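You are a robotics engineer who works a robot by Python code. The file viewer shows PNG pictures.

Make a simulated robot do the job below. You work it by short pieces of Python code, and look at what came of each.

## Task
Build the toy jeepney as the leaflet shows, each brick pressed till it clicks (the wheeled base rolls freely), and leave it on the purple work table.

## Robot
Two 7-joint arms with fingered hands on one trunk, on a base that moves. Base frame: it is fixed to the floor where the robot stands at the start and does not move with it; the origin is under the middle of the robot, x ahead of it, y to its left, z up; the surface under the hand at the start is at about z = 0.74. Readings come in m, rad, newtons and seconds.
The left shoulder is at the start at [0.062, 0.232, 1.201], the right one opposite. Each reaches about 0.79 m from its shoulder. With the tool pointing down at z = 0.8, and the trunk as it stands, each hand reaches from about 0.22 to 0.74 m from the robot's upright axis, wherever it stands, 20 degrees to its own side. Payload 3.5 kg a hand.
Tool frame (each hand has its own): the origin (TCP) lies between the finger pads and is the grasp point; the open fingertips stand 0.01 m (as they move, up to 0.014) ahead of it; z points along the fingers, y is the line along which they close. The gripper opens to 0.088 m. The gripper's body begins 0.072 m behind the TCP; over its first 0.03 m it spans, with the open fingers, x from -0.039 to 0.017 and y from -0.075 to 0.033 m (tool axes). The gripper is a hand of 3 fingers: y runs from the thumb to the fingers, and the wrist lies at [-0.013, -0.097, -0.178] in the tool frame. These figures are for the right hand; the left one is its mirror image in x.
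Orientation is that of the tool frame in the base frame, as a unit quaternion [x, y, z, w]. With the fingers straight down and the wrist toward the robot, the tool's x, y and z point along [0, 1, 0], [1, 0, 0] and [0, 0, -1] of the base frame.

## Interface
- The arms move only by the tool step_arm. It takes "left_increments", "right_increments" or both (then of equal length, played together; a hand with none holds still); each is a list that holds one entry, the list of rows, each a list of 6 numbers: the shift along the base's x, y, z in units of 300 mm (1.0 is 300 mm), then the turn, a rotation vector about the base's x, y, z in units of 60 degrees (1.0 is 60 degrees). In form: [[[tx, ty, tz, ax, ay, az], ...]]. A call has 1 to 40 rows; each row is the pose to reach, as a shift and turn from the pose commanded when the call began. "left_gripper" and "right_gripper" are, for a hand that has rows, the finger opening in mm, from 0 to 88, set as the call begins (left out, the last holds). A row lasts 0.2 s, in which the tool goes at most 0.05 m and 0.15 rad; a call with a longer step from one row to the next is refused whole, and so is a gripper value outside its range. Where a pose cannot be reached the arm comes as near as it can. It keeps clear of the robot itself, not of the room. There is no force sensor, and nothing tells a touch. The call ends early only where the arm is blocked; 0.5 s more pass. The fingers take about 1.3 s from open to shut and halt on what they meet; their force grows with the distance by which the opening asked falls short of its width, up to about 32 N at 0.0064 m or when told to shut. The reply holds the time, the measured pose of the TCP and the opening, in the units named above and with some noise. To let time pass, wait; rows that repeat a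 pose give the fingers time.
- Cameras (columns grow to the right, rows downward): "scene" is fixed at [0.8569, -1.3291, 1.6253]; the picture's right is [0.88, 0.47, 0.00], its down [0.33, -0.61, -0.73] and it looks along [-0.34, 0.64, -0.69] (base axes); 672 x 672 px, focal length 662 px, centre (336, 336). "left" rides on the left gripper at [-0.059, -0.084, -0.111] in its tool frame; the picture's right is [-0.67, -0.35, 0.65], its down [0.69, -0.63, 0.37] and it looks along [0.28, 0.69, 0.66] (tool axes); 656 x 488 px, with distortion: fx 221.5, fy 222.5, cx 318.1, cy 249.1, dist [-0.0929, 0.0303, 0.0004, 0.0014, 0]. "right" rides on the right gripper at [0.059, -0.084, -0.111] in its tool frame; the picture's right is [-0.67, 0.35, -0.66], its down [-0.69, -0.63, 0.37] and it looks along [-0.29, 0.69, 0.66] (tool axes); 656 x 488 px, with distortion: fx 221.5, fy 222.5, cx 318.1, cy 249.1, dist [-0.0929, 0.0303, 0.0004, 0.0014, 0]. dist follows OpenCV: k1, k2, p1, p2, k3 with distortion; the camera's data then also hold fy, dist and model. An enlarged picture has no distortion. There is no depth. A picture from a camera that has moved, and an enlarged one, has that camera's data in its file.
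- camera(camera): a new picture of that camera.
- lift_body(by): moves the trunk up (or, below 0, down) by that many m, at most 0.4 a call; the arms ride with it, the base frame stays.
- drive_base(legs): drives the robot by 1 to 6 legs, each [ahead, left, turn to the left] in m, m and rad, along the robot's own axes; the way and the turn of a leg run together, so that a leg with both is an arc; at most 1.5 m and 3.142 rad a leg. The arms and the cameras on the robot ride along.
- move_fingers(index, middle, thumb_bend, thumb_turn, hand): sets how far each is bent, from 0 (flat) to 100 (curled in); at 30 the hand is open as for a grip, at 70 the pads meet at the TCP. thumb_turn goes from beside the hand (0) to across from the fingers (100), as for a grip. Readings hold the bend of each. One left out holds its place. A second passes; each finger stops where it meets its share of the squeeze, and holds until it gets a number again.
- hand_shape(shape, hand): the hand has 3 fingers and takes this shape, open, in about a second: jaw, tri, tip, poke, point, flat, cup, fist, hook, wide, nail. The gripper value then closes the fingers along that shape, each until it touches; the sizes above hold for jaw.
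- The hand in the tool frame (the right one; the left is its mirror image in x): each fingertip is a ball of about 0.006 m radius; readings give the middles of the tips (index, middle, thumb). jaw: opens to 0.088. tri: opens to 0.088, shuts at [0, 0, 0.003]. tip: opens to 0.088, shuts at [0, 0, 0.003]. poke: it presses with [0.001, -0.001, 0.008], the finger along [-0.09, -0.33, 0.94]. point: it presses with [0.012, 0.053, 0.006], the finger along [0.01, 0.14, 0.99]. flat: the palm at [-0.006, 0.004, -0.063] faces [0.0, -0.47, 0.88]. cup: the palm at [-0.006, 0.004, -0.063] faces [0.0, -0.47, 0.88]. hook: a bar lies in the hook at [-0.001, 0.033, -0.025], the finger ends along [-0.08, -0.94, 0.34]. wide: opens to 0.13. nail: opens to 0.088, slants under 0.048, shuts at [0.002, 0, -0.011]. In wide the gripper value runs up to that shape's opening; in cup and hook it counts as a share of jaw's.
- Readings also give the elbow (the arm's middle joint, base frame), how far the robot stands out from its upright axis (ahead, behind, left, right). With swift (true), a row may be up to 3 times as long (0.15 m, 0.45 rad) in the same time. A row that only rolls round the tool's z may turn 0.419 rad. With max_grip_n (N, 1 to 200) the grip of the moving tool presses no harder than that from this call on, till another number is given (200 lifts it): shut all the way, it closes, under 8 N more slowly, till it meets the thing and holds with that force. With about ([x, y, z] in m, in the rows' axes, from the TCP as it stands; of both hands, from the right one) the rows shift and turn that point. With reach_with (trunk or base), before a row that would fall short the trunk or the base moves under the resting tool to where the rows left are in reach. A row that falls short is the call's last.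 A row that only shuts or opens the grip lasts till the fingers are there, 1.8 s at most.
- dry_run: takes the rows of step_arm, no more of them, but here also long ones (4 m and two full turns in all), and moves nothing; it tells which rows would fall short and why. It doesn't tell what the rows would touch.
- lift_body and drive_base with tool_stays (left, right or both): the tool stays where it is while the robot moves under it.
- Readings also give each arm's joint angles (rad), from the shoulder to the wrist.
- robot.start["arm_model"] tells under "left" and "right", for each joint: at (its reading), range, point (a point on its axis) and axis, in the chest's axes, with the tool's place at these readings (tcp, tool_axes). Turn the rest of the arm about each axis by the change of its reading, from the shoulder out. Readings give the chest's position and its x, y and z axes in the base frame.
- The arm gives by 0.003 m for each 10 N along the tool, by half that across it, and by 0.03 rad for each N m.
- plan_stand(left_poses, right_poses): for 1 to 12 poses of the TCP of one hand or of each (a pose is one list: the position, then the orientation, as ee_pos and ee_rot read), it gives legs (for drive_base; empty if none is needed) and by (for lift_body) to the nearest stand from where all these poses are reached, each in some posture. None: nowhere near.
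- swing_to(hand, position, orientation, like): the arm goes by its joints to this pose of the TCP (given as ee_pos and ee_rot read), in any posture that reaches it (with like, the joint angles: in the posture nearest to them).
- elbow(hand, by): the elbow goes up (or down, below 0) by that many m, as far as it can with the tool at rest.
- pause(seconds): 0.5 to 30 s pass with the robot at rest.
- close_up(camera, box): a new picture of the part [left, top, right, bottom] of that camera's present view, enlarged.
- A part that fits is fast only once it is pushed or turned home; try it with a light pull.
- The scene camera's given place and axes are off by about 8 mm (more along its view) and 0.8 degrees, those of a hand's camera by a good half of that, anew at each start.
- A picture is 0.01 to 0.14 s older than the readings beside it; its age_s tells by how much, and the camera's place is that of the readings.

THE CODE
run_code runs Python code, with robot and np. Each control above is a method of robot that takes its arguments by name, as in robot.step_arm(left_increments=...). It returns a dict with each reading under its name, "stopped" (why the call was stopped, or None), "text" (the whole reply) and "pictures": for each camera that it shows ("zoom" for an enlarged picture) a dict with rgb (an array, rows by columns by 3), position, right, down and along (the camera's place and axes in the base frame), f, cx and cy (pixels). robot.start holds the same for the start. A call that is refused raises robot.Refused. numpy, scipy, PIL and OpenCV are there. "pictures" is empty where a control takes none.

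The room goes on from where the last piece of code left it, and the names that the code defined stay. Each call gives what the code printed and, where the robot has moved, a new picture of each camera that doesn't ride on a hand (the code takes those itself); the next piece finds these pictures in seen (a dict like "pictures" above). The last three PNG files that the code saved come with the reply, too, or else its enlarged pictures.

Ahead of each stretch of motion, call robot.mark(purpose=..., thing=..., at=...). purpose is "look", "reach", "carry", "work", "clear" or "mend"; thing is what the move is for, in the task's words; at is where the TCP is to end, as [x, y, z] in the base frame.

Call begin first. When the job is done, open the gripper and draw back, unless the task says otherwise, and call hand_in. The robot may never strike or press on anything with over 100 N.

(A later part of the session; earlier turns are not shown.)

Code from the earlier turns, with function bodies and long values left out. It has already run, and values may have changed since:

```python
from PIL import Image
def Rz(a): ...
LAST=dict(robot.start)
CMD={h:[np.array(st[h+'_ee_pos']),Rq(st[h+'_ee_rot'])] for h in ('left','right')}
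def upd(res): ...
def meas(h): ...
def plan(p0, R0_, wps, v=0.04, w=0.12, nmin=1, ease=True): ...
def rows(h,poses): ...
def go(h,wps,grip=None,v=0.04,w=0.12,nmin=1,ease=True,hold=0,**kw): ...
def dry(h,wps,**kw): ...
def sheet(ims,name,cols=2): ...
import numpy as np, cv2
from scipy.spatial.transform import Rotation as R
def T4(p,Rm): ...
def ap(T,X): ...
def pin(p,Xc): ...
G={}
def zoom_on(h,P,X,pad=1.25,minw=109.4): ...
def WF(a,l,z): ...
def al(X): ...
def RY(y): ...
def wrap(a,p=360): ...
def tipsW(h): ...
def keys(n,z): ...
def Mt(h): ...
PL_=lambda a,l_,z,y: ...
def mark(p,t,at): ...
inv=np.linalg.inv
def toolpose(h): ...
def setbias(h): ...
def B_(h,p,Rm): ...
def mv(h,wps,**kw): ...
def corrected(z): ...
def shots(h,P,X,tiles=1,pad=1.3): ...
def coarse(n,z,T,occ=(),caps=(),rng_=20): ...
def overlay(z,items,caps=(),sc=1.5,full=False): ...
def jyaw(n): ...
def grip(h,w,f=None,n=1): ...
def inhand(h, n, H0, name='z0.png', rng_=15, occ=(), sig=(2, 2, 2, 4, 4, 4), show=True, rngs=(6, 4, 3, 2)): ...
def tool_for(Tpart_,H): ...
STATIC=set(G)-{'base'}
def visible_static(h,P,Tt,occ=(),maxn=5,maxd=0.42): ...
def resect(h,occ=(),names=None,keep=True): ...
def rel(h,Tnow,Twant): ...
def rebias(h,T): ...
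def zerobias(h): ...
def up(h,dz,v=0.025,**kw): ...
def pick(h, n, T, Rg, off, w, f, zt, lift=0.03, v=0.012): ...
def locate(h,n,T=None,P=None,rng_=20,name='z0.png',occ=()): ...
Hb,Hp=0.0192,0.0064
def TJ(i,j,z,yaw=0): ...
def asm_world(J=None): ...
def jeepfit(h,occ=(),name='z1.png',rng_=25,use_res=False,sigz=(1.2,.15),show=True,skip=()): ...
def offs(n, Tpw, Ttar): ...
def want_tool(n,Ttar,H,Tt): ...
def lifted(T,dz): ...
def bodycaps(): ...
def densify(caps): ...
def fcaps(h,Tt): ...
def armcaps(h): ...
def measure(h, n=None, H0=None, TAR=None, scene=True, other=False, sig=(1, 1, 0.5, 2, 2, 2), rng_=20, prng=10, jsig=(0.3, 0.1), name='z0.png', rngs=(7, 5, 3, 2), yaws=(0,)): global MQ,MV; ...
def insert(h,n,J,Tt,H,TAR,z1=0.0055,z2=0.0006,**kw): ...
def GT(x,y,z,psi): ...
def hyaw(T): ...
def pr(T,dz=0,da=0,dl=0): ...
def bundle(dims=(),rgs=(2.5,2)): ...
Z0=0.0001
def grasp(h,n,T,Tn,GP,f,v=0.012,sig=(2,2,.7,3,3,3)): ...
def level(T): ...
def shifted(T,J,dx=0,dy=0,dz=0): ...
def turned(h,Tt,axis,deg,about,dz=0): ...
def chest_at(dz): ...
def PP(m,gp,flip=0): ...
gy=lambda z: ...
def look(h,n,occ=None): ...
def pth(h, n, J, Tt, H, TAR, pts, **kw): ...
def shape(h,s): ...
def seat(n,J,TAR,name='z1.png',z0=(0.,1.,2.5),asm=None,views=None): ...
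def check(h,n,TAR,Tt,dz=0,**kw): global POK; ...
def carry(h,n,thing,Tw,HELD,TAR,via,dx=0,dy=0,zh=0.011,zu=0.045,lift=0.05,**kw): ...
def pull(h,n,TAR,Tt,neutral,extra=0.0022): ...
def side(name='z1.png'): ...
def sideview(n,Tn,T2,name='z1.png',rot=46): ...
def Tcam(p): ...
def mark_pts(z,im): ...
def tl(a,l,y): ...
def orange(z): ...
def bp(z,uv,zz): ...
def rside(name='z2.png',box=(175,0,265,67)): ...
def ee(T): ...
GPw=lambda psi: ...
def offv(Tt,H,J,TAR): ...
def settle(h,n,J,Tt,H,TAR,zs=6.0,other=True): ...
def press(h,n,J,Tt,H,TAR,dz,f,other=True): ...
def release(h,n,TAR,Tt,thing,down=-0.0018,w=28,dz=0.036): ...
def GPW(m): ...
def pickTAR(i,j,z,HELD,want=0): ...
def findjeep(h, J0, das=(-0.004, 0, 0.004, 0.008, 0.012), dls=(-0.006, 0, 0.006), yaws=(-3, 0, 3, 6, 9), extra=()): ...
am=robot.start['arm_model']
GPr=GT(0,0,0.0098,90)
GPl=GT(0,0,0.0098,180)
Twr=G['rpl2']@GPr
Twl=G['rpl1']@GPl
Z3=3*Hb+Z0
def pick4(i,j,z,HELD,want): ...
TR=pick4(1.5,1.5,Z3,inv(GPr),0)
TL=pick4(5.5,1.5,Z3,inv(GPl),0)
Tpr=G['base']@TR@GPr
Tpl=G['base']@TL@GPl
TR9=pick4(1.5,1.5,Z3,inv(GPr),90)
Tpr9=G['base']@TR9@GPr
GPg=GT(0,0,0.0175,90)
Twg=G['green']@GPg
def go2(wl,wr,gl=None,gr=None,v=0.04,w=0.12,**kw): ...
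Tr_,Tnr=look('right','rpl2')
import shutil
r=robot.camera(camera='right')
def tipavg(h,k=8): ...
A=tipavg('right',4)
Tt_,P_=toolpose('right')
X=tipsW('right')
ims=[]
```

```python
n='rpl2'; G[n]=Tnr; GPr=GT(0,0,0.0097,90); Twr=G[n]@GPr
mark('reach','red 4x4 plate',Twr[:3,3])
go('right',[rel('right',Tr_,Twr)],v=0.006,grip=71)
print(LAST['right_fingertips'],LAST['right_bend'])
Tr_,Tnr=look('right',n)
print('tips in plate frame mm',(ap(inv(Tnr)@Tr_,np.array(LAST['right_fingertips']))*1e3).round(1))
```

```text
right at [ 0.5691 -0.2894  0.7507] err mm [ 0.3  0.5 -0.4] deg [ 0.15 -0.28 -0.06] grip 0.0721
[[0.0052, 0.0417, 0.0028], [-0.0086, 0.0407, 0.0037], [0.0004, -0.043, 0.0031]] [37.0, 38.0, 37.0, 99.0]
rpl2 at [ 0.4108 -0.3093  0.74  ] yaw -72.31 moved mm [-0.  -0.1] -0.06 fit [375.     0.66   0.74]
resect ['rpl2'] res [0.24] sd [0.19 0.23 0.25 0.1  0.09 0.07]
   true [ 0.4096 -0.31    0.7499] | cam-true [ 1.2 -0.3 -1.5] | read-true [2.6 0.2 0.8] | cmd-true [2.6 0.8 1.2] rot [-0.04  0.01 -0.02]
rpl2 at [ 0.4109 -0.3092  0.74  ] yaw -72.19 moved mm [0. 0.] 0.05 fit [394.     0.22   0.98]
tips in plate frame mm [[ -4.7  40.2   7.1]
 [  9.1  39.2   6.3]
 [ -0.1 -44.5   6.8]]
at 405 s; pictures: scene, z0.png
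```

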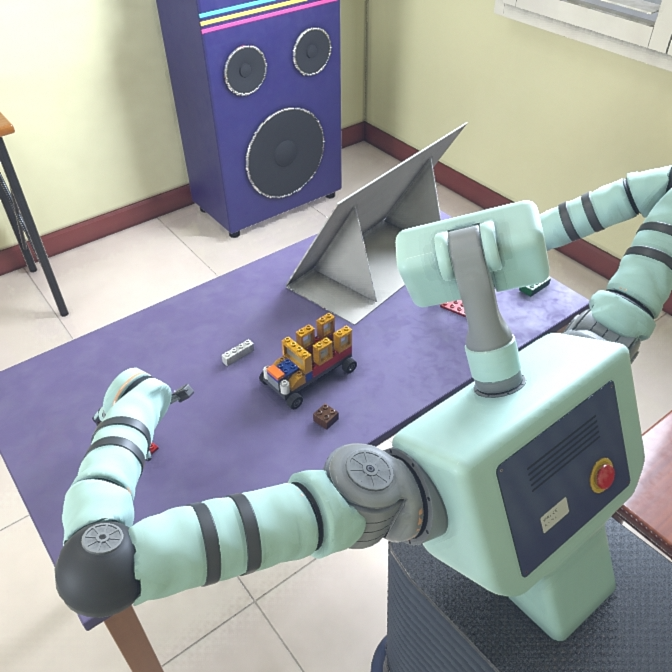

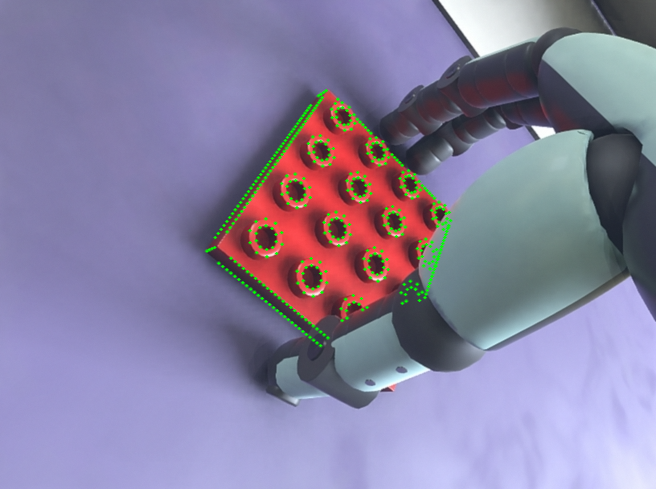

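```python
GPr=GT(0,0.0006,0.0089,90); GPr=GT(0,0,0.0089,90); Twr=G[n]@GPr
go('right',[rel('right',Tr_,Twr)],v=0.002,ease=False)
print(LAST['right_fingertips'],LAST['right_bend'])
def tipsin(h,n):
    T,P=resect(h,asm_world(),names=[m for m in STATIC if m!=n and np.linalg.norm(G[m][:3,3]-CMD[h][0])<0.25] or [n],keep=False)
    return T
Tr_,Tnr=look('right',n)
print('tips in plate frame mm',(ap(inv(Tnr)@Tr_,np.array(LAST['right_fingertips']))*1e3).round(1))
```

```text
right at [ 0.5689 -0.2895  0.7504] err mm [1.6 0.7 0.3] deg [ 0.57 -0.26 -0.06] grip 0.0721
[[0.005, 0.0411, 0.003], [-0.0086, 0.0407, 0.0037], [-0.0003, -0.0425, 0.0034]] [38.0, 38.0, 37.0, 99.0]
rpl2 at [ 0.4107 -0.3093  0.74  ] yaw -72.33 moved mm [-0.1 -0.2] -0.08 fit [365.     0.63   0.76]
resect ['rpl2'] res [0.24] sd [0.19 0.23 0.25 0.1  0.09 0.07]
   true [ 0.4098 -0.3099  0.7496] | cam-true [ 1.2 -0.3 -1.6] | read-true [2.5 0.2 0.8] | cmd-true [3.7 1.4 0.5] rot [-0.05  0.01 -0.03]
rpl2 at [ 0.4109 -0.3092  0.74  ] yaw -72.23 moved mm [0. 0.] 0.02 fit [388.     0.22   0.97]
tips in plate frame mm [[ -4.6  39.9   6.6]
 [  9.   39.5   6. ]
 [  0.6 -43.7   6.2]]
at 405 s; pictures: scene, z0.png
```

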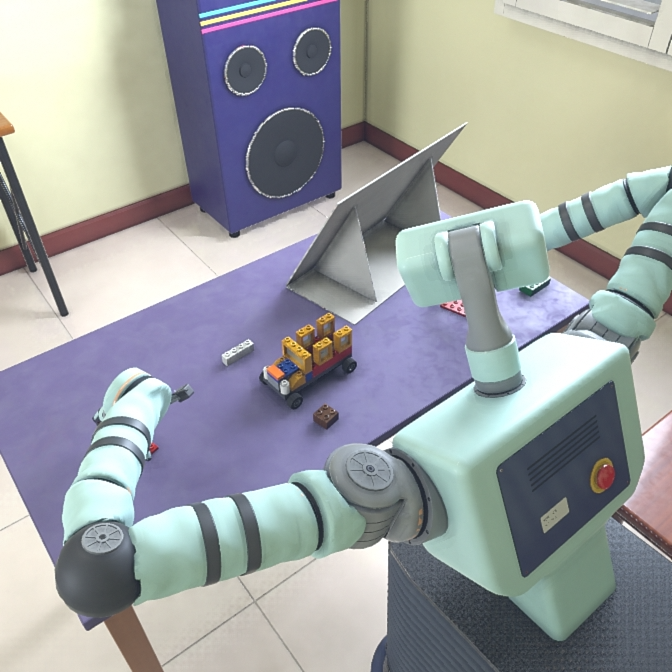

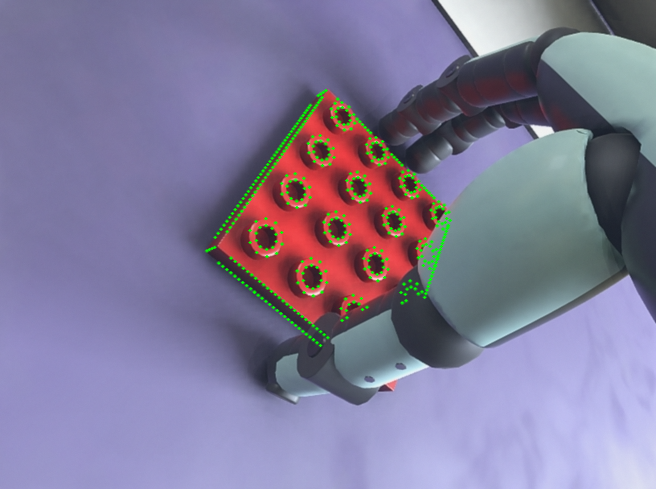

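```python
grip('right',0,5)
Tr_,Tnr=look('right',n)
print('tips in plate frame mm',(ap(inv(Tnr)@Tr_,np.array(LAST['right_fingertips']))*1e3).round(1))
H,z=inhand('right',n,inv(Tr_)@Tnr,name='z1.png',sig=(2,2,1,3,3,3))
print('tips in plate frame mm',(ap(inv(H),np.array(LAST['right_fingertips']))*1e3).round(1))
```

```text
grip 0.0627 tips [[0.0053, 0.0345, 0.0027], [-0.0095, 0.035, 0.0029], [-0.0003, -0.0393, 0.003]] bend [44.0, 44.0, 39.0, 99.0] t 406.1
rpl2 at [ 0.4103 -0.3096  0.74  ] yaw -71.41 moved mm [-0.5 -0.4] 0.84 fit [356.     0.25   0.96]
resect ['rpl2'] res [0.33] sd [0.2  0.23 0.26 0.1  0.1  0.07]
   true [ 0.4119 -0.309   0.7492] | cam-true [-0.4 -0.5 -0.2] | read-true [0.7 1.2 0.7] | cmd-true [1.6 0.6 0.9] rot [-0.09  0.12 -0.45]
rpl2 at [ 0.4109 -0.3092  0.74  ] yaw -71.86 moved mm [0.1 0. ] 0.39 fit [367.     0.22   0.96]
tips in plate frame mm [[ -4.6  35.6   6.6]
 [ 10.2  35.8   6.5]
 [ -0.1 -38.3   6.2]]
rpl2 in hand: change mm/deg [ 0.01 -0.02 -0.03  0.08 -0.02  0.02] sd [0.07 0.13 0.16 0.16 0.17 0.08] fit 365 0.22 0.95
tips in plate frame mm [[ -4.6  35.6   6.6]
 [ 10.2  35.9   6.5]
 [ -0.1 -38.3   6.1]]
at 406 s; pictures: scene, z0.png, z1.png
```

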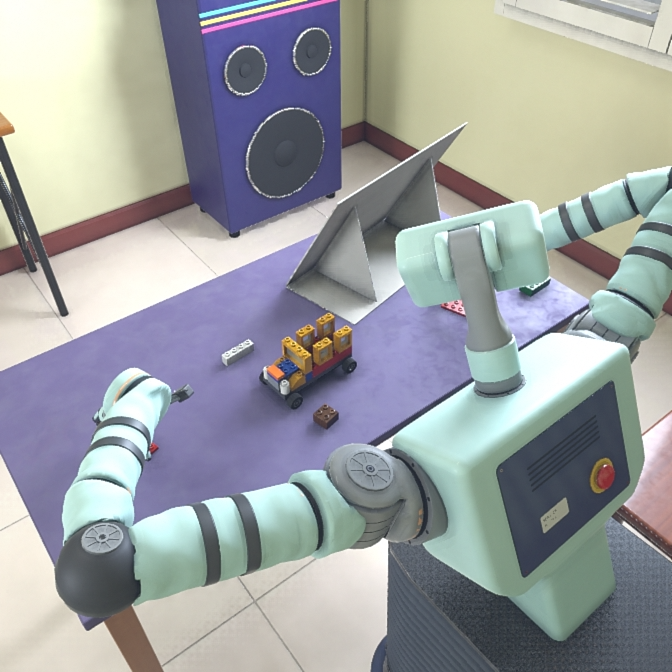

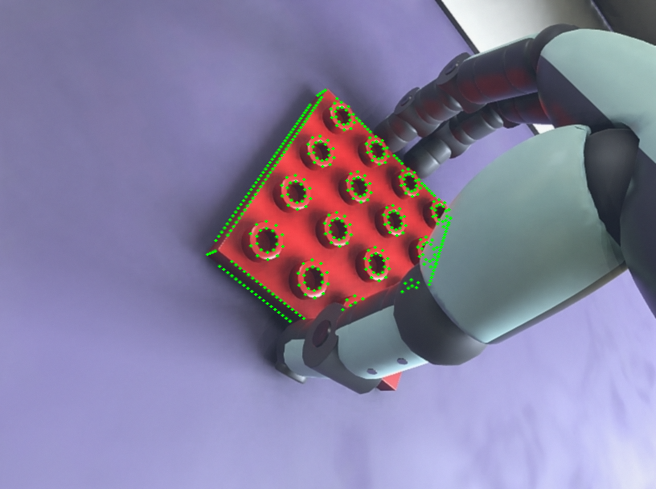

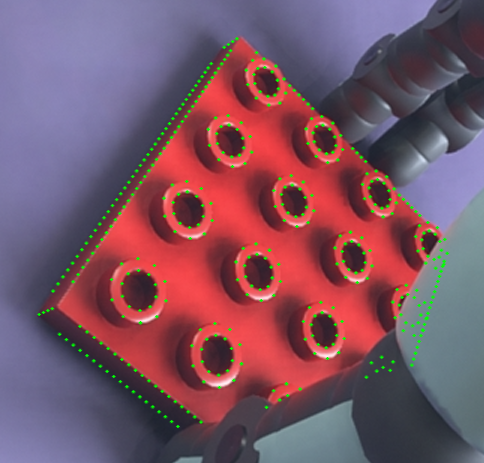

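```python
STATIC.discard(n); G[n]=Tnr
mark('carry','red 4x4 plate',Tpr[:3,3])
up('right',0.012,v=0.006,ease=False)
print(LAST['right_fingertips'],LAST['clock'])
H,z=inhand('right',n,H,name='z1.png',sig=(2,2,3,6,6,3))
print('tips in plate frame mm',(ap(inv(H),np.array(LAST['right_fingertips']))*1e3).round(1))
print('plate in tool',(H[:3,3]*1e3).round(1),np.degrees(R.from_matrix(H[:3,:3]@GPr[:3,:3]).as_rotvec()).round(2))
```

```text
right at [ 0.5687 -0.2901  0.76  ] err mm [ 1.4  0.1 -2.1] deg [ 0.33 -0.17  0.27] grip 0.0439
[[0.005, 0.0246, 0.003], [-0.0093, 0.0275, 0.0038], [0.0004, -0.0287, 0.0028]] 407.2
rpl2 in hand: change mm/deg [ 1.95 -0.95  2.77  1.43 -1.85 -1.12] sd [0.07 0.18 0.24 0.32 0.23 0.1 ] fit 168 0.37 0.78
tips in plate frame mm [[ -1.8  26.5   9.8]
 [ 12.6  28.9   8.7]
 [  1.  -26.9   8.4]]
plate in tool [ 2.  -2.1 12. ] [ 1.64 -1.59 -1.95]
at 407 s; pictures: scene, z1.png
```

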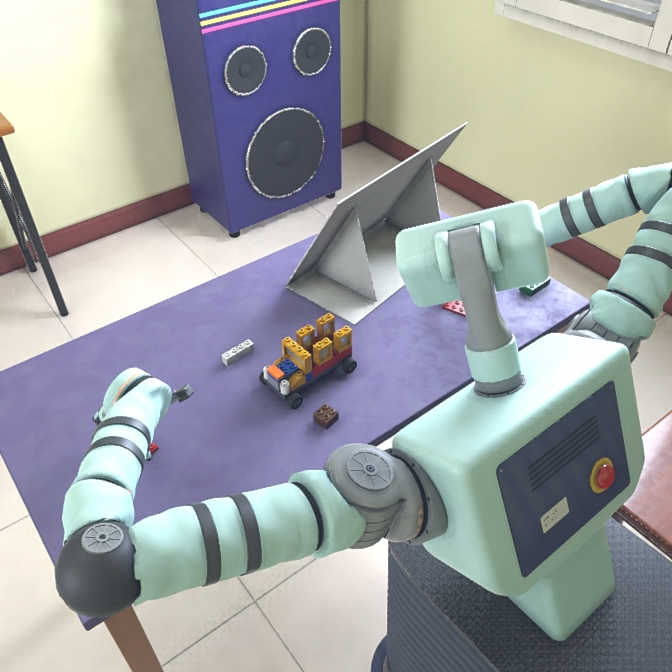

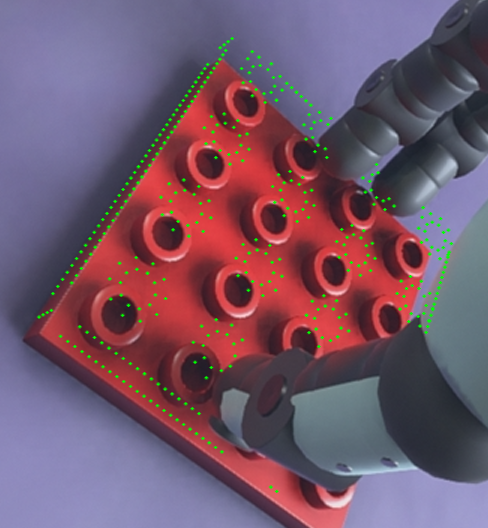

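```python
mark('mend','red 4x4 plate',CMD['right'][0]+[0,0,0.006])
up('right',0.006,v=0.006,ease=False,grip=47)
shape('right','nail')
Tr_,P_=toolpose('right')
Tn,q=locate('right','rpl2'); G['rpl2']=Tn
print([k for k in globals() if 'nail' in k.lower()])
```

```text
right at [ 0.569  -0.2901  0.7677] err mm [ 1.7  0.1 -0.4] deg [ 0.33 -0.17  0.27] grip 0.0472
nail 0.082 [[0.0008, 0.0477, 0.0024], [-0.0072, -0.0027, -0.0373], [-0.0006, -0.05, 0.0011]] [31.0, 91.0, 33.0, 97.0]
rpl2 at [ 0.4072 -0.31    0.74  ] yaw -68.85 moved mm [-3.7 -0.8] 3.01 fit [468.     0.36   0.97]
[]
at 410 s; pictures: scene, z0.png
```

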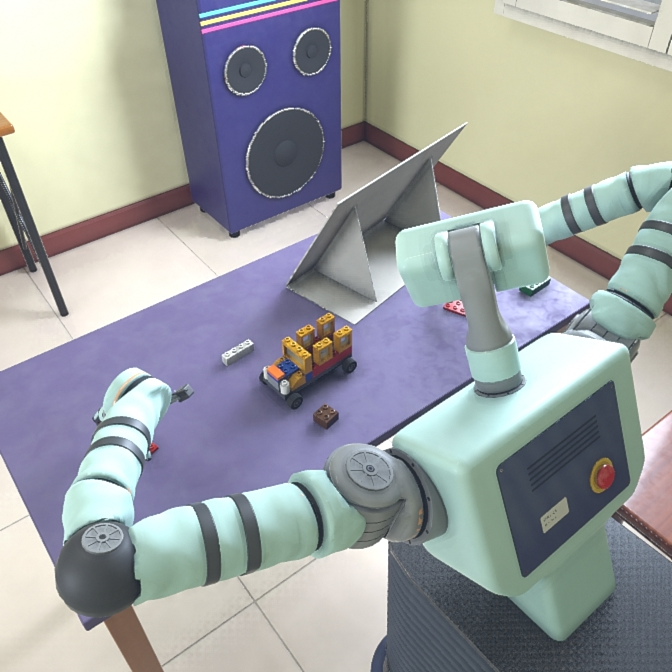

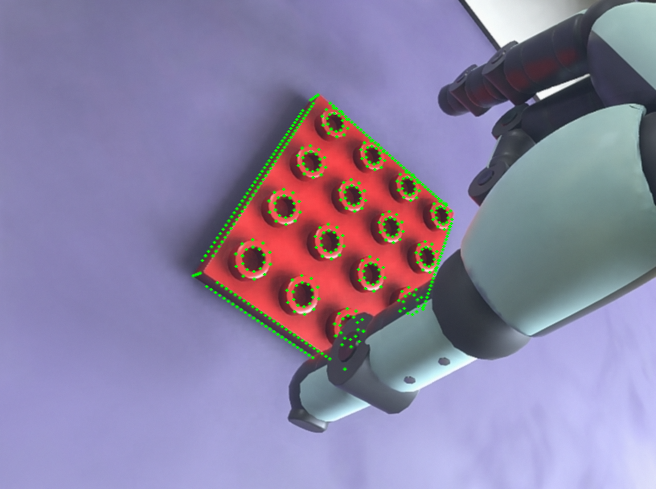

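```python
STATIC.add('rpl2')
Tr_,Tnr=look('right','rpl2'); G['rpl2']=Tnr
def seq(h,segs,**kw):
    ps=[]; cur=CMD[h]
    for w,k in segs:
        ps+=plan(*cur,[w],1,1,nmin=k,ease=False); cur=w
    res=upd(robot.step_arm(**{h+'_increments':[rows(h,ps)]},**kw)); CMD[h]=[cur[0].copy(),cur[1].copy()]
    if res.get('stopped'): print(res['text'])
    print('grip',LAST[h+'_grip_width'],LAST[h+'_fingertips'],'q',np.round(LAST[h+'_joint angles'],2),'t',LAST['clock']); return res
mark('reach','red 4x4 plate',(Tnr@GT(0,0,0.002,90))[:3,3])
seq('right',[(rel('right',Tr_,Tnr@GT(0,0,0.025,90)),5),(rel('right',Tr_,Tnr@GT(0,0,0.011,90)),3)],right_gripper=20.,max_grip_n=5.)
Tr_,Tnr=look('right','rpl2')
print('tips in plate frame mm',(ap(inv(Tnr)@Tr_,np.array(LAST['right_fingertips']))*1e3).round(1))
Tt_,P_=toolpose('right'); X=tipsW('right')[[0,2]]
z=zoom_on('right',P_,np.r_[X+.014,X-.014],1.1); Image.fromarray(cv2.resize(z['rgb'],None,fx=1.6,fy=1.6)).save('z1.png')
```

```text
rpl2 at [ 0.4072 -0.31    0.74  ] yaw -68.85 moved mm [-0.  0.] -0.0 fit [468.     0.36   0.97]
resect ['rpl2'] res [0.78] sd [0.25 0.26 0.3  0.1  0.1  0.08]
   true [ 0.4143 -0.3085  0.7678] | cam-true [-2.  -0.8 -1.8] | read-true [-2.4 -0.6 -0. ] | cmd-true [-0.8  0.1  0.3] rot [ 0.02  0.1  -0.  ]
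rpl2 at [ 0.4102 -0.3094  0.74  ] yaw -68.77 moved mm [3.  0.6] 0.08 fit [462.     0.59   0.71]
grip 0.0208 [[0.0012, 0.0159, -0.0112], [-0.0066, -0.0033, -0.0402], [0.0017, -0.0171, -0.0114]] q [ 0.66  2.29 -0.48  2.37  1.55 -0.39  0.78] t 415.4
rpl2 at [ 0.4064 -0.3099  0.74  ] yaw -68.71 moved mm [-3.9 -0.5] 0.06 fit [347.     0.59   0.76]
resect ['rpl2'] res [0.69] sd [0.24 0.23 0.27 0.1  0.1  0.08]
   true [ 0.4103 -0.3102  0.7505] | cam-true [-2.5 -0.8 -2.4] | read-true [-2.1 -0.2 -1.3] | cmd-true [-0.8  0.8  0.7] rot [-0.01  0.1  -0.01]
rpl2 at [ 0.4102 -0.3094  0.74  ] yaw -68.88 moved mm [-0.1  0.1] -0.11 fit [372.     0.38   0.92]
tips in plate frame mm [[ -0.3  15.7  21.8]
 [  7.5  -3.5  50.7]
 [ -0.9 -17.3  22. ]]
at 415 s; pictures: scene, z0.png, z1.png
```

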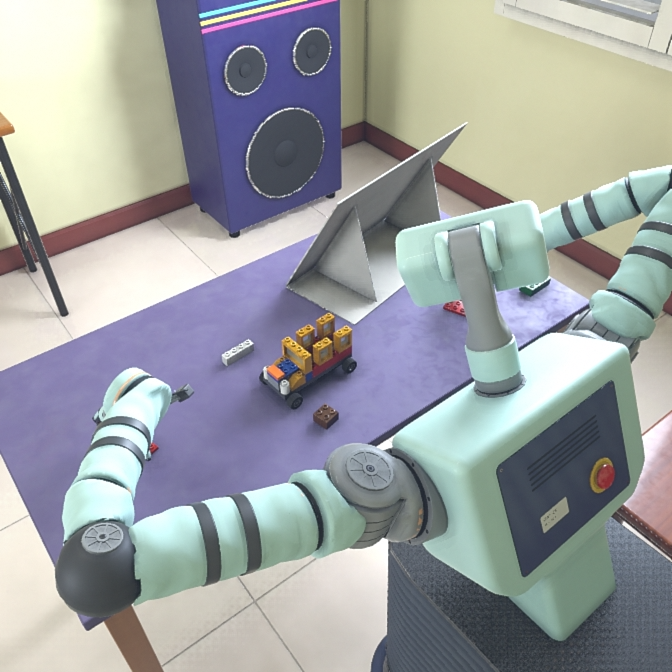

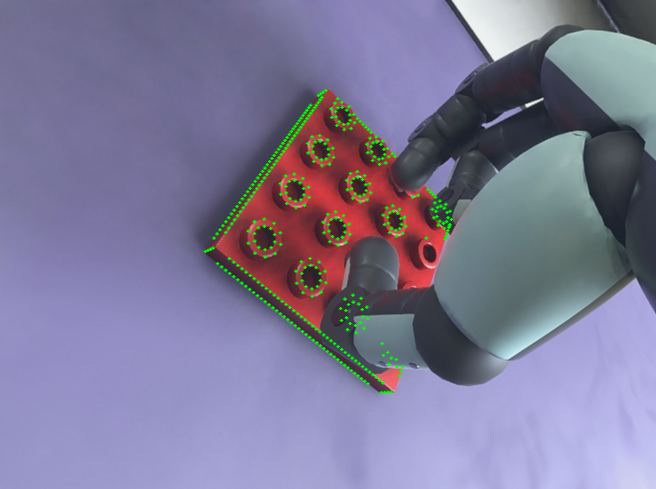

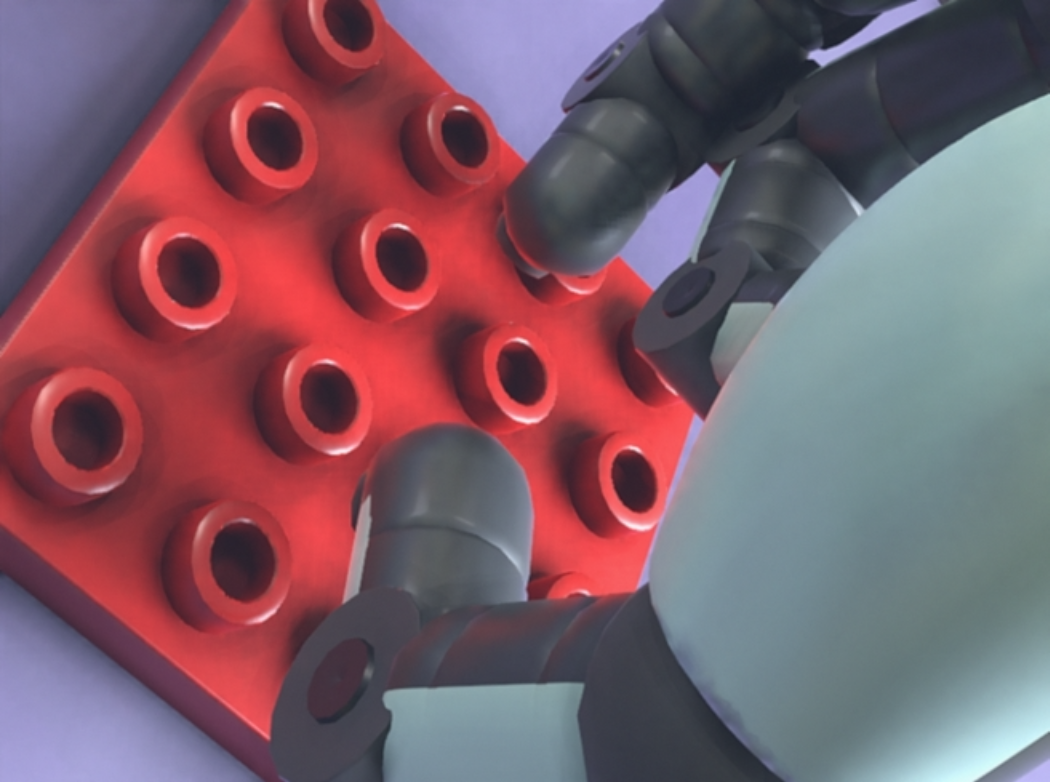

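```python
Hrel,zz=inhand('right','rpl2',inv(Tr_)@Tnr,name='z0.png',sig=(2,2,2,1,1,2))
print('tips in plate frame mm',(ap(inv(Hrel),np.array(LAST['right_fingertips']))*1e3).round(1))
print('tool in plate',(inv(Hrel)[:3,3]*1e3).round(2),np.degrees(R.from_matrix(inv(Hrel)[:3,:3]@GT(0,0,0,90)[:3,:3].T).as_rotvec()).round(2))
def ray_tool(h,z,u,v,x):
    # pixel of zoom z -> point in tool frame on the plane x=const
    X=tipsW(h); 
    e=np.eye(3); c=np.array([0,0,1.])
    # invert pin numerically
    from scipy.optimize import least_squares
    M_=inv(Mt(h))
    f=lambda p:pin(z,ap(M_,np.array([[x,p[0],p[1]]])))[0]-[u,v]
    return least_squares(f,[0,-0.01],x_scale=0.01).x*1e3
print('thumb knuckle',ray_tool('right',z,340/1.6,680/1.6,0.0017+0.008),'ball',ray_tool('right',z,450/1.6,500/1.6,0.0017))
print('index knuckle',ray_tool('right',z,600/1.6,65/1.6,0.0012+0.007),'ball',ray_tool('right',z,568/1.6,212/1.6,0.0012))
print('index nail corner',ray_tool('right',z,503/1.6,240/1.6,0.0012+0.004),ray_tool('right',z,538/1.6,277/1.6,0.0012-0.004))
```

```text
rpl2 in hand: change mm/deg [ 0.26 -0.36 -0.72 -0.03  0.07 -0.05] sd [0.06 0.1  0.14 0.15 0.16 0.08] fit 376 0.25 0.96
tips in plate frame mm [[ -0.1  16.1  21. ]
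 [  7.7  -3.1  50. ]
 [ -0.7 -16.9  21.3]]
tool in plate [1.04 0.18 9.84] [-0.06  0.16 -0.15]
thumb knuckle [-38.06308149 -22.80951679] ball [-15.99389619 -12.8433008 ]
index knuckle [ 26.46980451 -17.01219257] ball [ 16.82601739 -10.59345758]
index nail corner [10.1349687  -9.18361921] [14.97143208 -3.67340363]
at 415 s; pictures: z0.png
```

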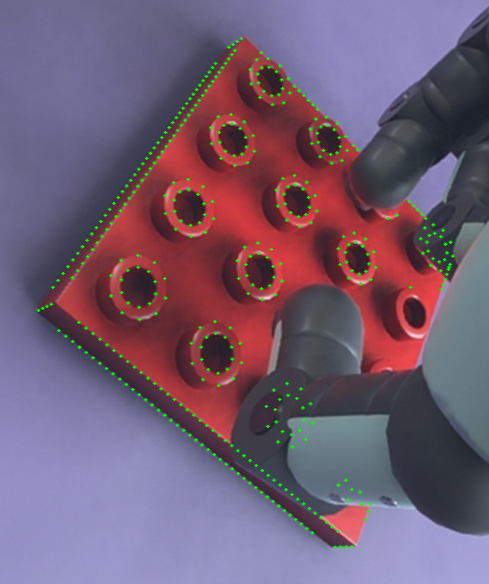

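```python
def relgo(h,Hrel,Twant_in_part,rows_=4,**kw):
    Tt=toolpose(h)[0]; return seq(h,[(rel(h,Tt,Tt@Hrel@Twant_in_part),rows_)],**kw)
def relshow(h,n,H0,psi=90,name='z0.png',sig=(2,2,3,2,2,2)):
    Hr,zz=inhand(h,n,H0,name=name,sig=sig)
    tp=(ap(inv(Hr),np.array(LAST[h+'_fingertips']))*1e3).round(1)
    print('tips',tp[0],tp[2],'tool in part',(inv(Hr)[:3,3]*1e3).round(2),np.degrees(R.from_matrix(inv(Hr)[:3,:3]@GT(0,0,0,psi)[:3,:3].T).as_rotvec()).round(2),'cmd-read z',round((CMD[h][0][2]-meas(h)[0][2])*1e3,2)); return Hr
print(GT(0,0,0,90).round(2))
Twp=GT(0.0014,0.0005,0.0020,90)
relgo('right',Hrel,Twp,4)
Hrel=relshow('right','rpl2',inv(Twp))
```

```text
[[-1.  0.  0.  0.]
 [ 0.  1.  0.  0.]
 [ 0.  0. -1.  0.]
 [ 0.  0.  0.  1.]]
grip 0.0205 [[0.0017, 0.0161, -0.0102], [-0.0066, -0.0033, -0.0402], [0.0017, -0.0171, -0.0114]] q [ 0.64  2.26 -0.48  2.37  1.49 -0.41  0.83] t 416.4
rpl2 in hand: change mm/deg [-0.31  0.16  1.24 -0.11 -0.19  0.1 ] sd [0.06 0.11 0.16 0.16 0.18 0.08] fit 365 0.25 0.95
tips [-0.6 16.5 13.4] [ -0.5 -16.7  14.7] tool in part [1.09 0.34 3.23] [-0.11  0.19  0.1 ] cmd-read z -0.48
at 416 s; pictures: scene, z0.png
```

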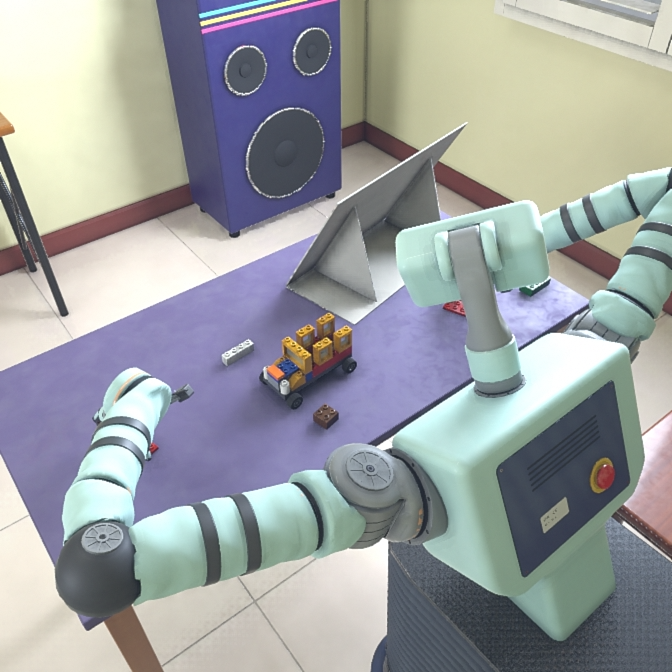

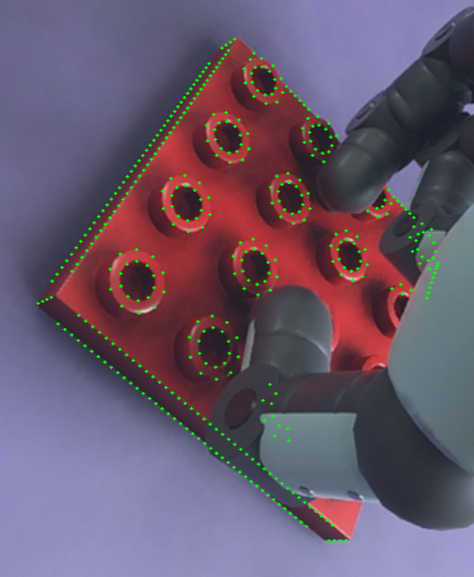

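```python
grip('right',0,5)
Hrel=relshow('right','rpl2',Hrel)
Tt_,P_=toolpose('right'); X=tipsW('right')[[0,2]]
z=zoom_on('right',P_,np.r_[X+.014,X-.014],1.1); Image.fromarray(cv2.resize(z['rgb'],None,fx=1.4,fy=1.4)).save('z1.png')
```

```text
grip 0.0117 tips [[0.0033, 0.0082, -0.0091], [-0.0066, -0.0033, -0.0402], [0.0016, -0.0166, -0.0109]] bend [73.0, 93.0, 50.0, 100.0] t 417.3
rpl2 in hand: change mm/deg [ 0.5  -1.54  0.81 -0.03 -0.06 -0.38] sd [0.06 0.1  0.15 0.15 0.18 0.08] fit 353 0.23 0.94
tips [-1.6 10.1 13.1] [ -0.  -14.7  15. ] tool in part [1.61 1.88 4.04] [-0.14  0.24 -0.28] cmd-read z -1.18
at 417 s; pictures: scene, z0.png, z1.png
```

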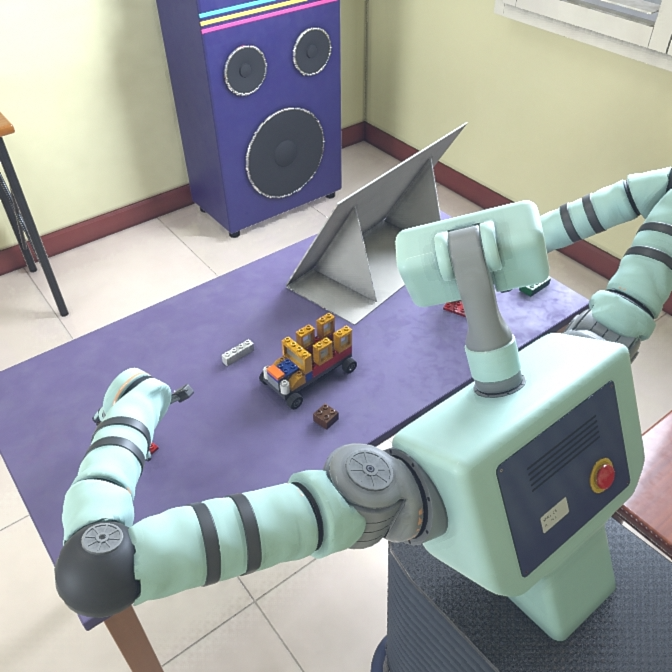

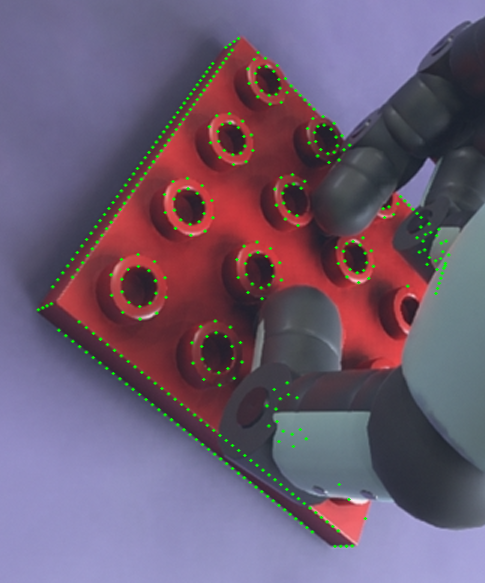

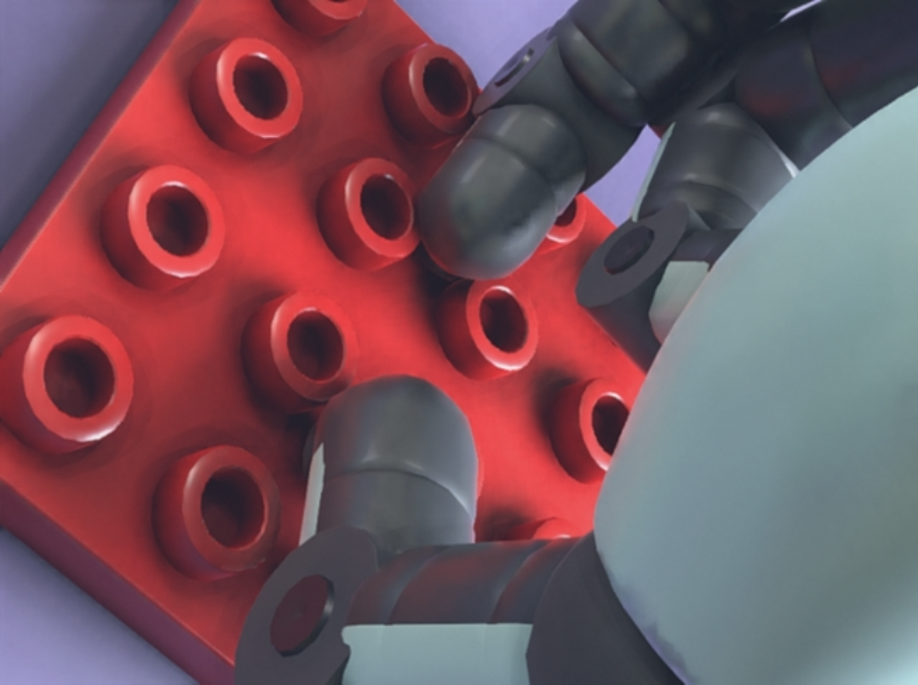

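```python
STATIC.discard('rpl2'); n='rpl2'
mark('carry','red 4x4 plate',Tpr[:3,3])
up('right',0.016,v=0.008,ease=False)
print(LAST['right_fingertips'],LAST['clock'])
H=relshow('right','rpl2',Hrel,sig=(2,3,4,8,8,4))
Tt_,P_=toolpose('right'); print('plate z',(Tt_@H)[2,3])
X=tipsW('right')[[0,2]]
z=zoom_on('right',P_,np.r_[X+.014,X-.014],1.1); Image.fromarray(cv2.resize(z['rgb'],None,fx=1.4,fy=1.4)).save('z1.png')
```

```text
right at [ 0.5714 -0.29    0.7587] err mm [ 0.3  0.5 -0.7] deg [ 0.11 -0.19 -0.11] grip 0.0047
[[0.004, 0.0039, -0.0106], [-0.0072, -0.0036, -0.0452], [0.0037, -0.0141, -0.0121]] 418.4
rpl2 in hand: change mm/deg [ 2.7  -0.35  2.89 -2.8  -0.19  0.5 ] sd [0.07 0.14 0.23 0.27 0.25 0.1 ] fit 225 0.38 0.75
tips [ 0.4  6.9 17.2] [  0.8 -11.   19.6] tool in part [4.31 2.44 6.79] [-2.93  0.44  0.23] cmd-read z 0.72
plate z 0.7518812893520462
at 419 s; pictures: scene, z0.png, z1.png
```

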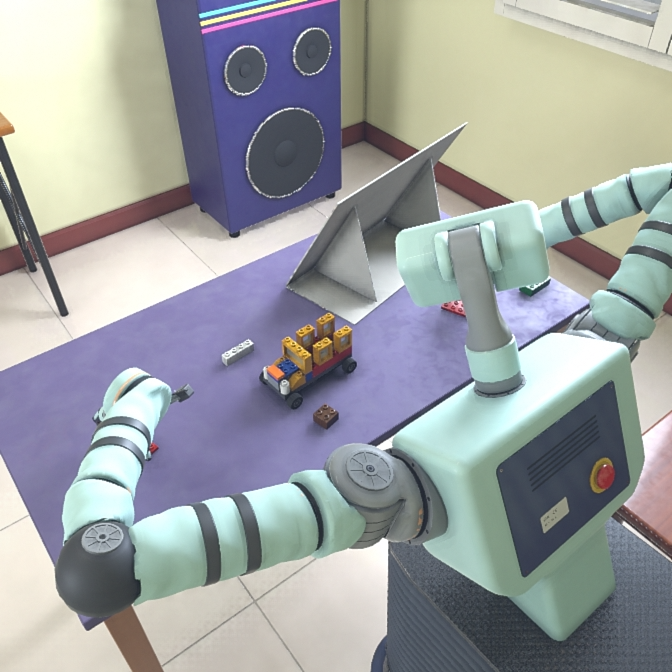

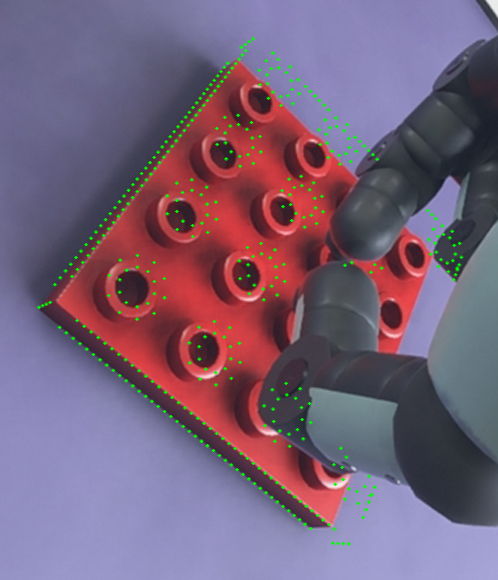

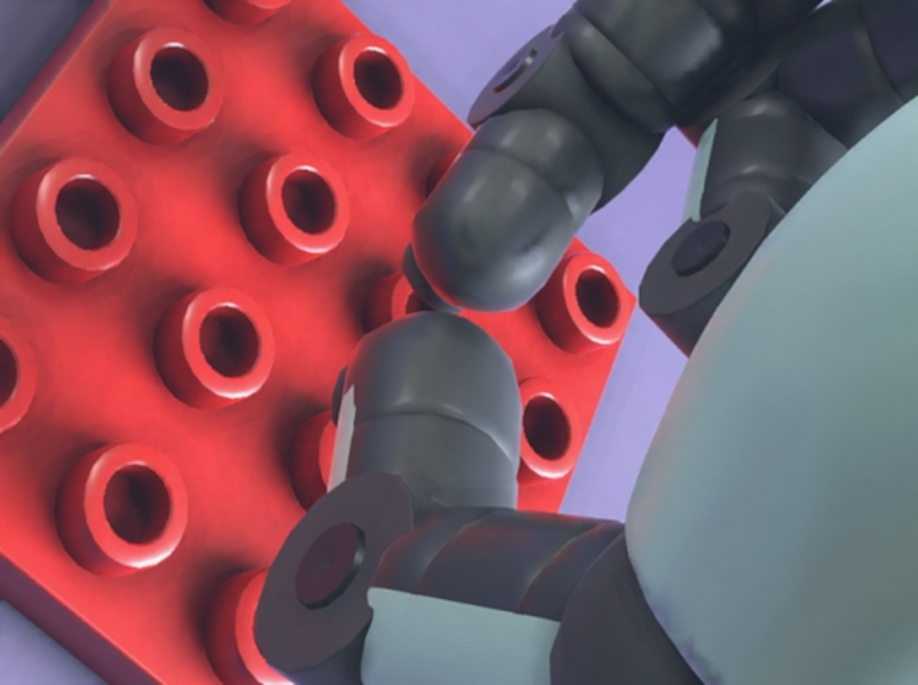

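```python
Tt_,P_=toolpose('right')
Tn,q=locate('right','rpl2',Tt_,P_)
Hrel=relshow('right','rpl2',inv(Tt_)@Tn,sig=(2,2,2,1,1,2))
G['rpl2']=Tn
GPr=GT(0,0,0.004,135); Twr=Tn@GPr; print(hyaw(Twr))
TR=pick4(1.5,1.5,Z3,inv(GPr),45); Tpr=G['base']@TR@GPr; print(hyaw(Tpr),al(Tpr[:3,3]))
print(dry('right',[pr(Twr,0.008),pr(Twr),pr(Twr,0.06),(WF(0.40,-0.1,0.875),RY(55)),pr(Tpr,0.03),pr(Tpr)]))
```

```text
rpl2 at [ 0.4103 -0.3079  0.74  ] yaw -69.22 moved mm [0.  1.5] -0.45 fit [387.     0.33   0.95]
rpl2 in hand: change mm/deg [ 0.08 -0.01 -0.21 -0.3  -0.05 -0.03] sd [0.06 0.09 0.14 0.14 0.15 0.08] fit 391 0.23 0.96
tips [-2.2  1.8 29.2] [ -1.8 -16.1  30.8] tool in part [ 1.82 -2.11 18.62] [-0.34  0.11  0.24] cmd-read z 0.72
65.78138651217819
48.627703710961896 [0.44603527 0.01105717 0.8334    ]
every row is in reach
at 419 s; pictures: scene, z0.png
```

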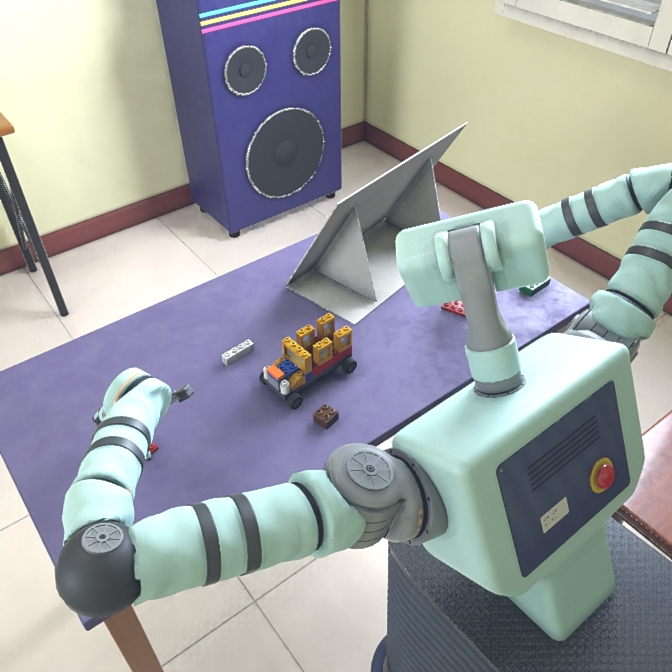

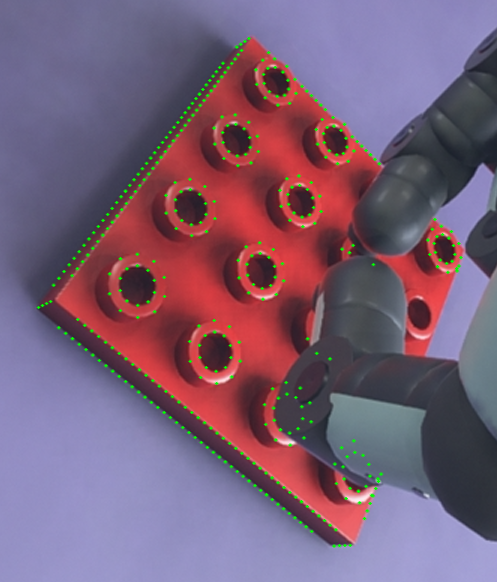

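```python
def GD(z,psi,x=0.,y=0.): return GT(0,0,z,psi)@T4([x,y,0],np.eye(3))
def relshow(h,n,H0,psi=90,name='z0.png',sig=(2,2,3,2,2,2),**kw):
    Hr,zz=inhand(h,n,H0,name=name,sig=sig,**kw)
    F=inv(T4([0,0,0],Rz(psi-90)))@inv(Hr)
    tp=(ap(F,np.array(LAST[h+'_fingertips']))*1e3).round(1)
    print('tips (pinch axes)',tp[0],tp[2],'tool',(F[:3,3]*1e3).round(2),np.degrees(R.from_matrix(F[:3,:3]@GT(0,0,0,90)[:3,:3].T).as_rotvec()).round(2),'cmd-read z',round((CMD[h][0][2]-meas(h)[0][2])*1e3,2)); return Hr
mark('mend','red 4x4 plate',Twr[:3,3])
Twp=GD(0.0105,135,-0.0013,0.0004)
relgo('right',Hrel,Twp,8,right_gripper=31.)
Hrel=relshow('right','rpl2',inv(Twp),135)
Tt_,P_=toolpose('right'); X=tipsW('right')[[0,2]]
z=zoom_on('right',P_,np.r_[X+.014,X-.014],1.1); Image.fromarray(cv2.resize(z['rgb'],None,fx=1.4,fy=1.4)).save('z1.png')
```

```text
grip 0.0308 [[0.0007, 0.0214, -0.0097], [-0.0068, -0.0028, -0.0398], [0.0012, -0.0217, -0.0107]] q [ 1.03  1.99 -0.74  2.1   2.58 -0.89 -0.68] t 420.6
rpl2 in hand: change mm/deg [0.06 0.76 0.46 0.01 0.3  0.12] sd [0.05 0.1  0.12 0.13 0.12 0.08] fit 354 0.26 0.97
tips (pinch axes) [ 0.5 21.  20.7] [  0.1 -22.1  21.7] tool [ 1.32 -0.36 10.97] [ 0.01 -0.3   0.12] cmd-read z 0.42
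at 421 s; pictures: scene, z0.png, z1.png
```

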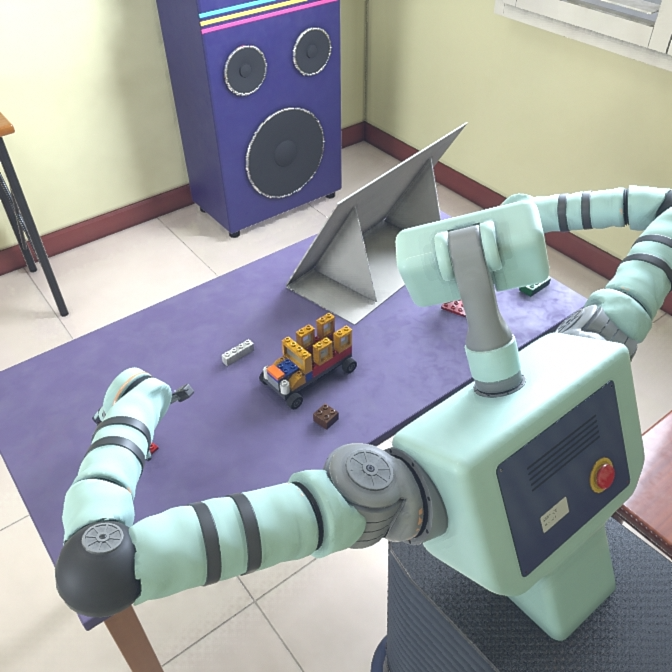

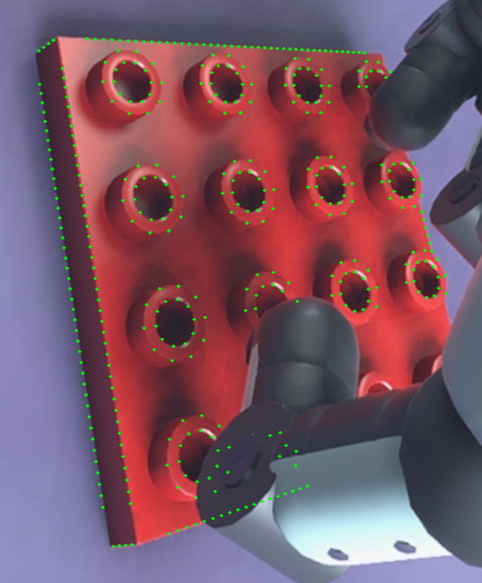

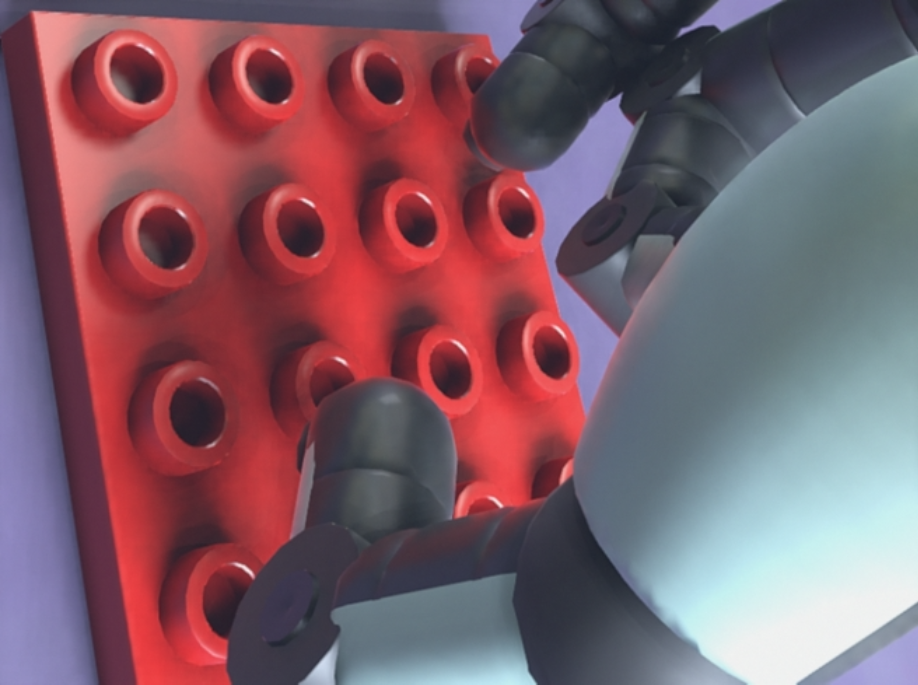

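```python
Twp=GD(0.0036,135,-0.0011,0.0004)
relgo('right',Hrel,Twp,4)
Hrel=relshow('right','rpl2',inv(Twp),135)
```

```text
grip 0.0308 [[0.0007, 0.0214, -0.0097], [-0.0068, -0.0028, -0.0398], [0.0012, -0.0217, -0.0107]] q [ 1.02  1.98 -0.75  2.1   2.56 -0.87 -0.69] t 421.6
rpl2 in hand: change mm/deg [ 0.29  1.1   0.06 -0.03  0.24 -0.04] sd [0.06 0.1  0.12 0.14 0.14 0.08] fit 341 0.28 0.9
tips (pinch axes) [ 0.7 20.7 13.4] [  0.1 -22.4  14.4] tool [ 1.38 -0.7   3.67] [-0.03 -0.24 -0.04] cmd-read z -0.35
at 422 s; pictures: scene, z0.png
```

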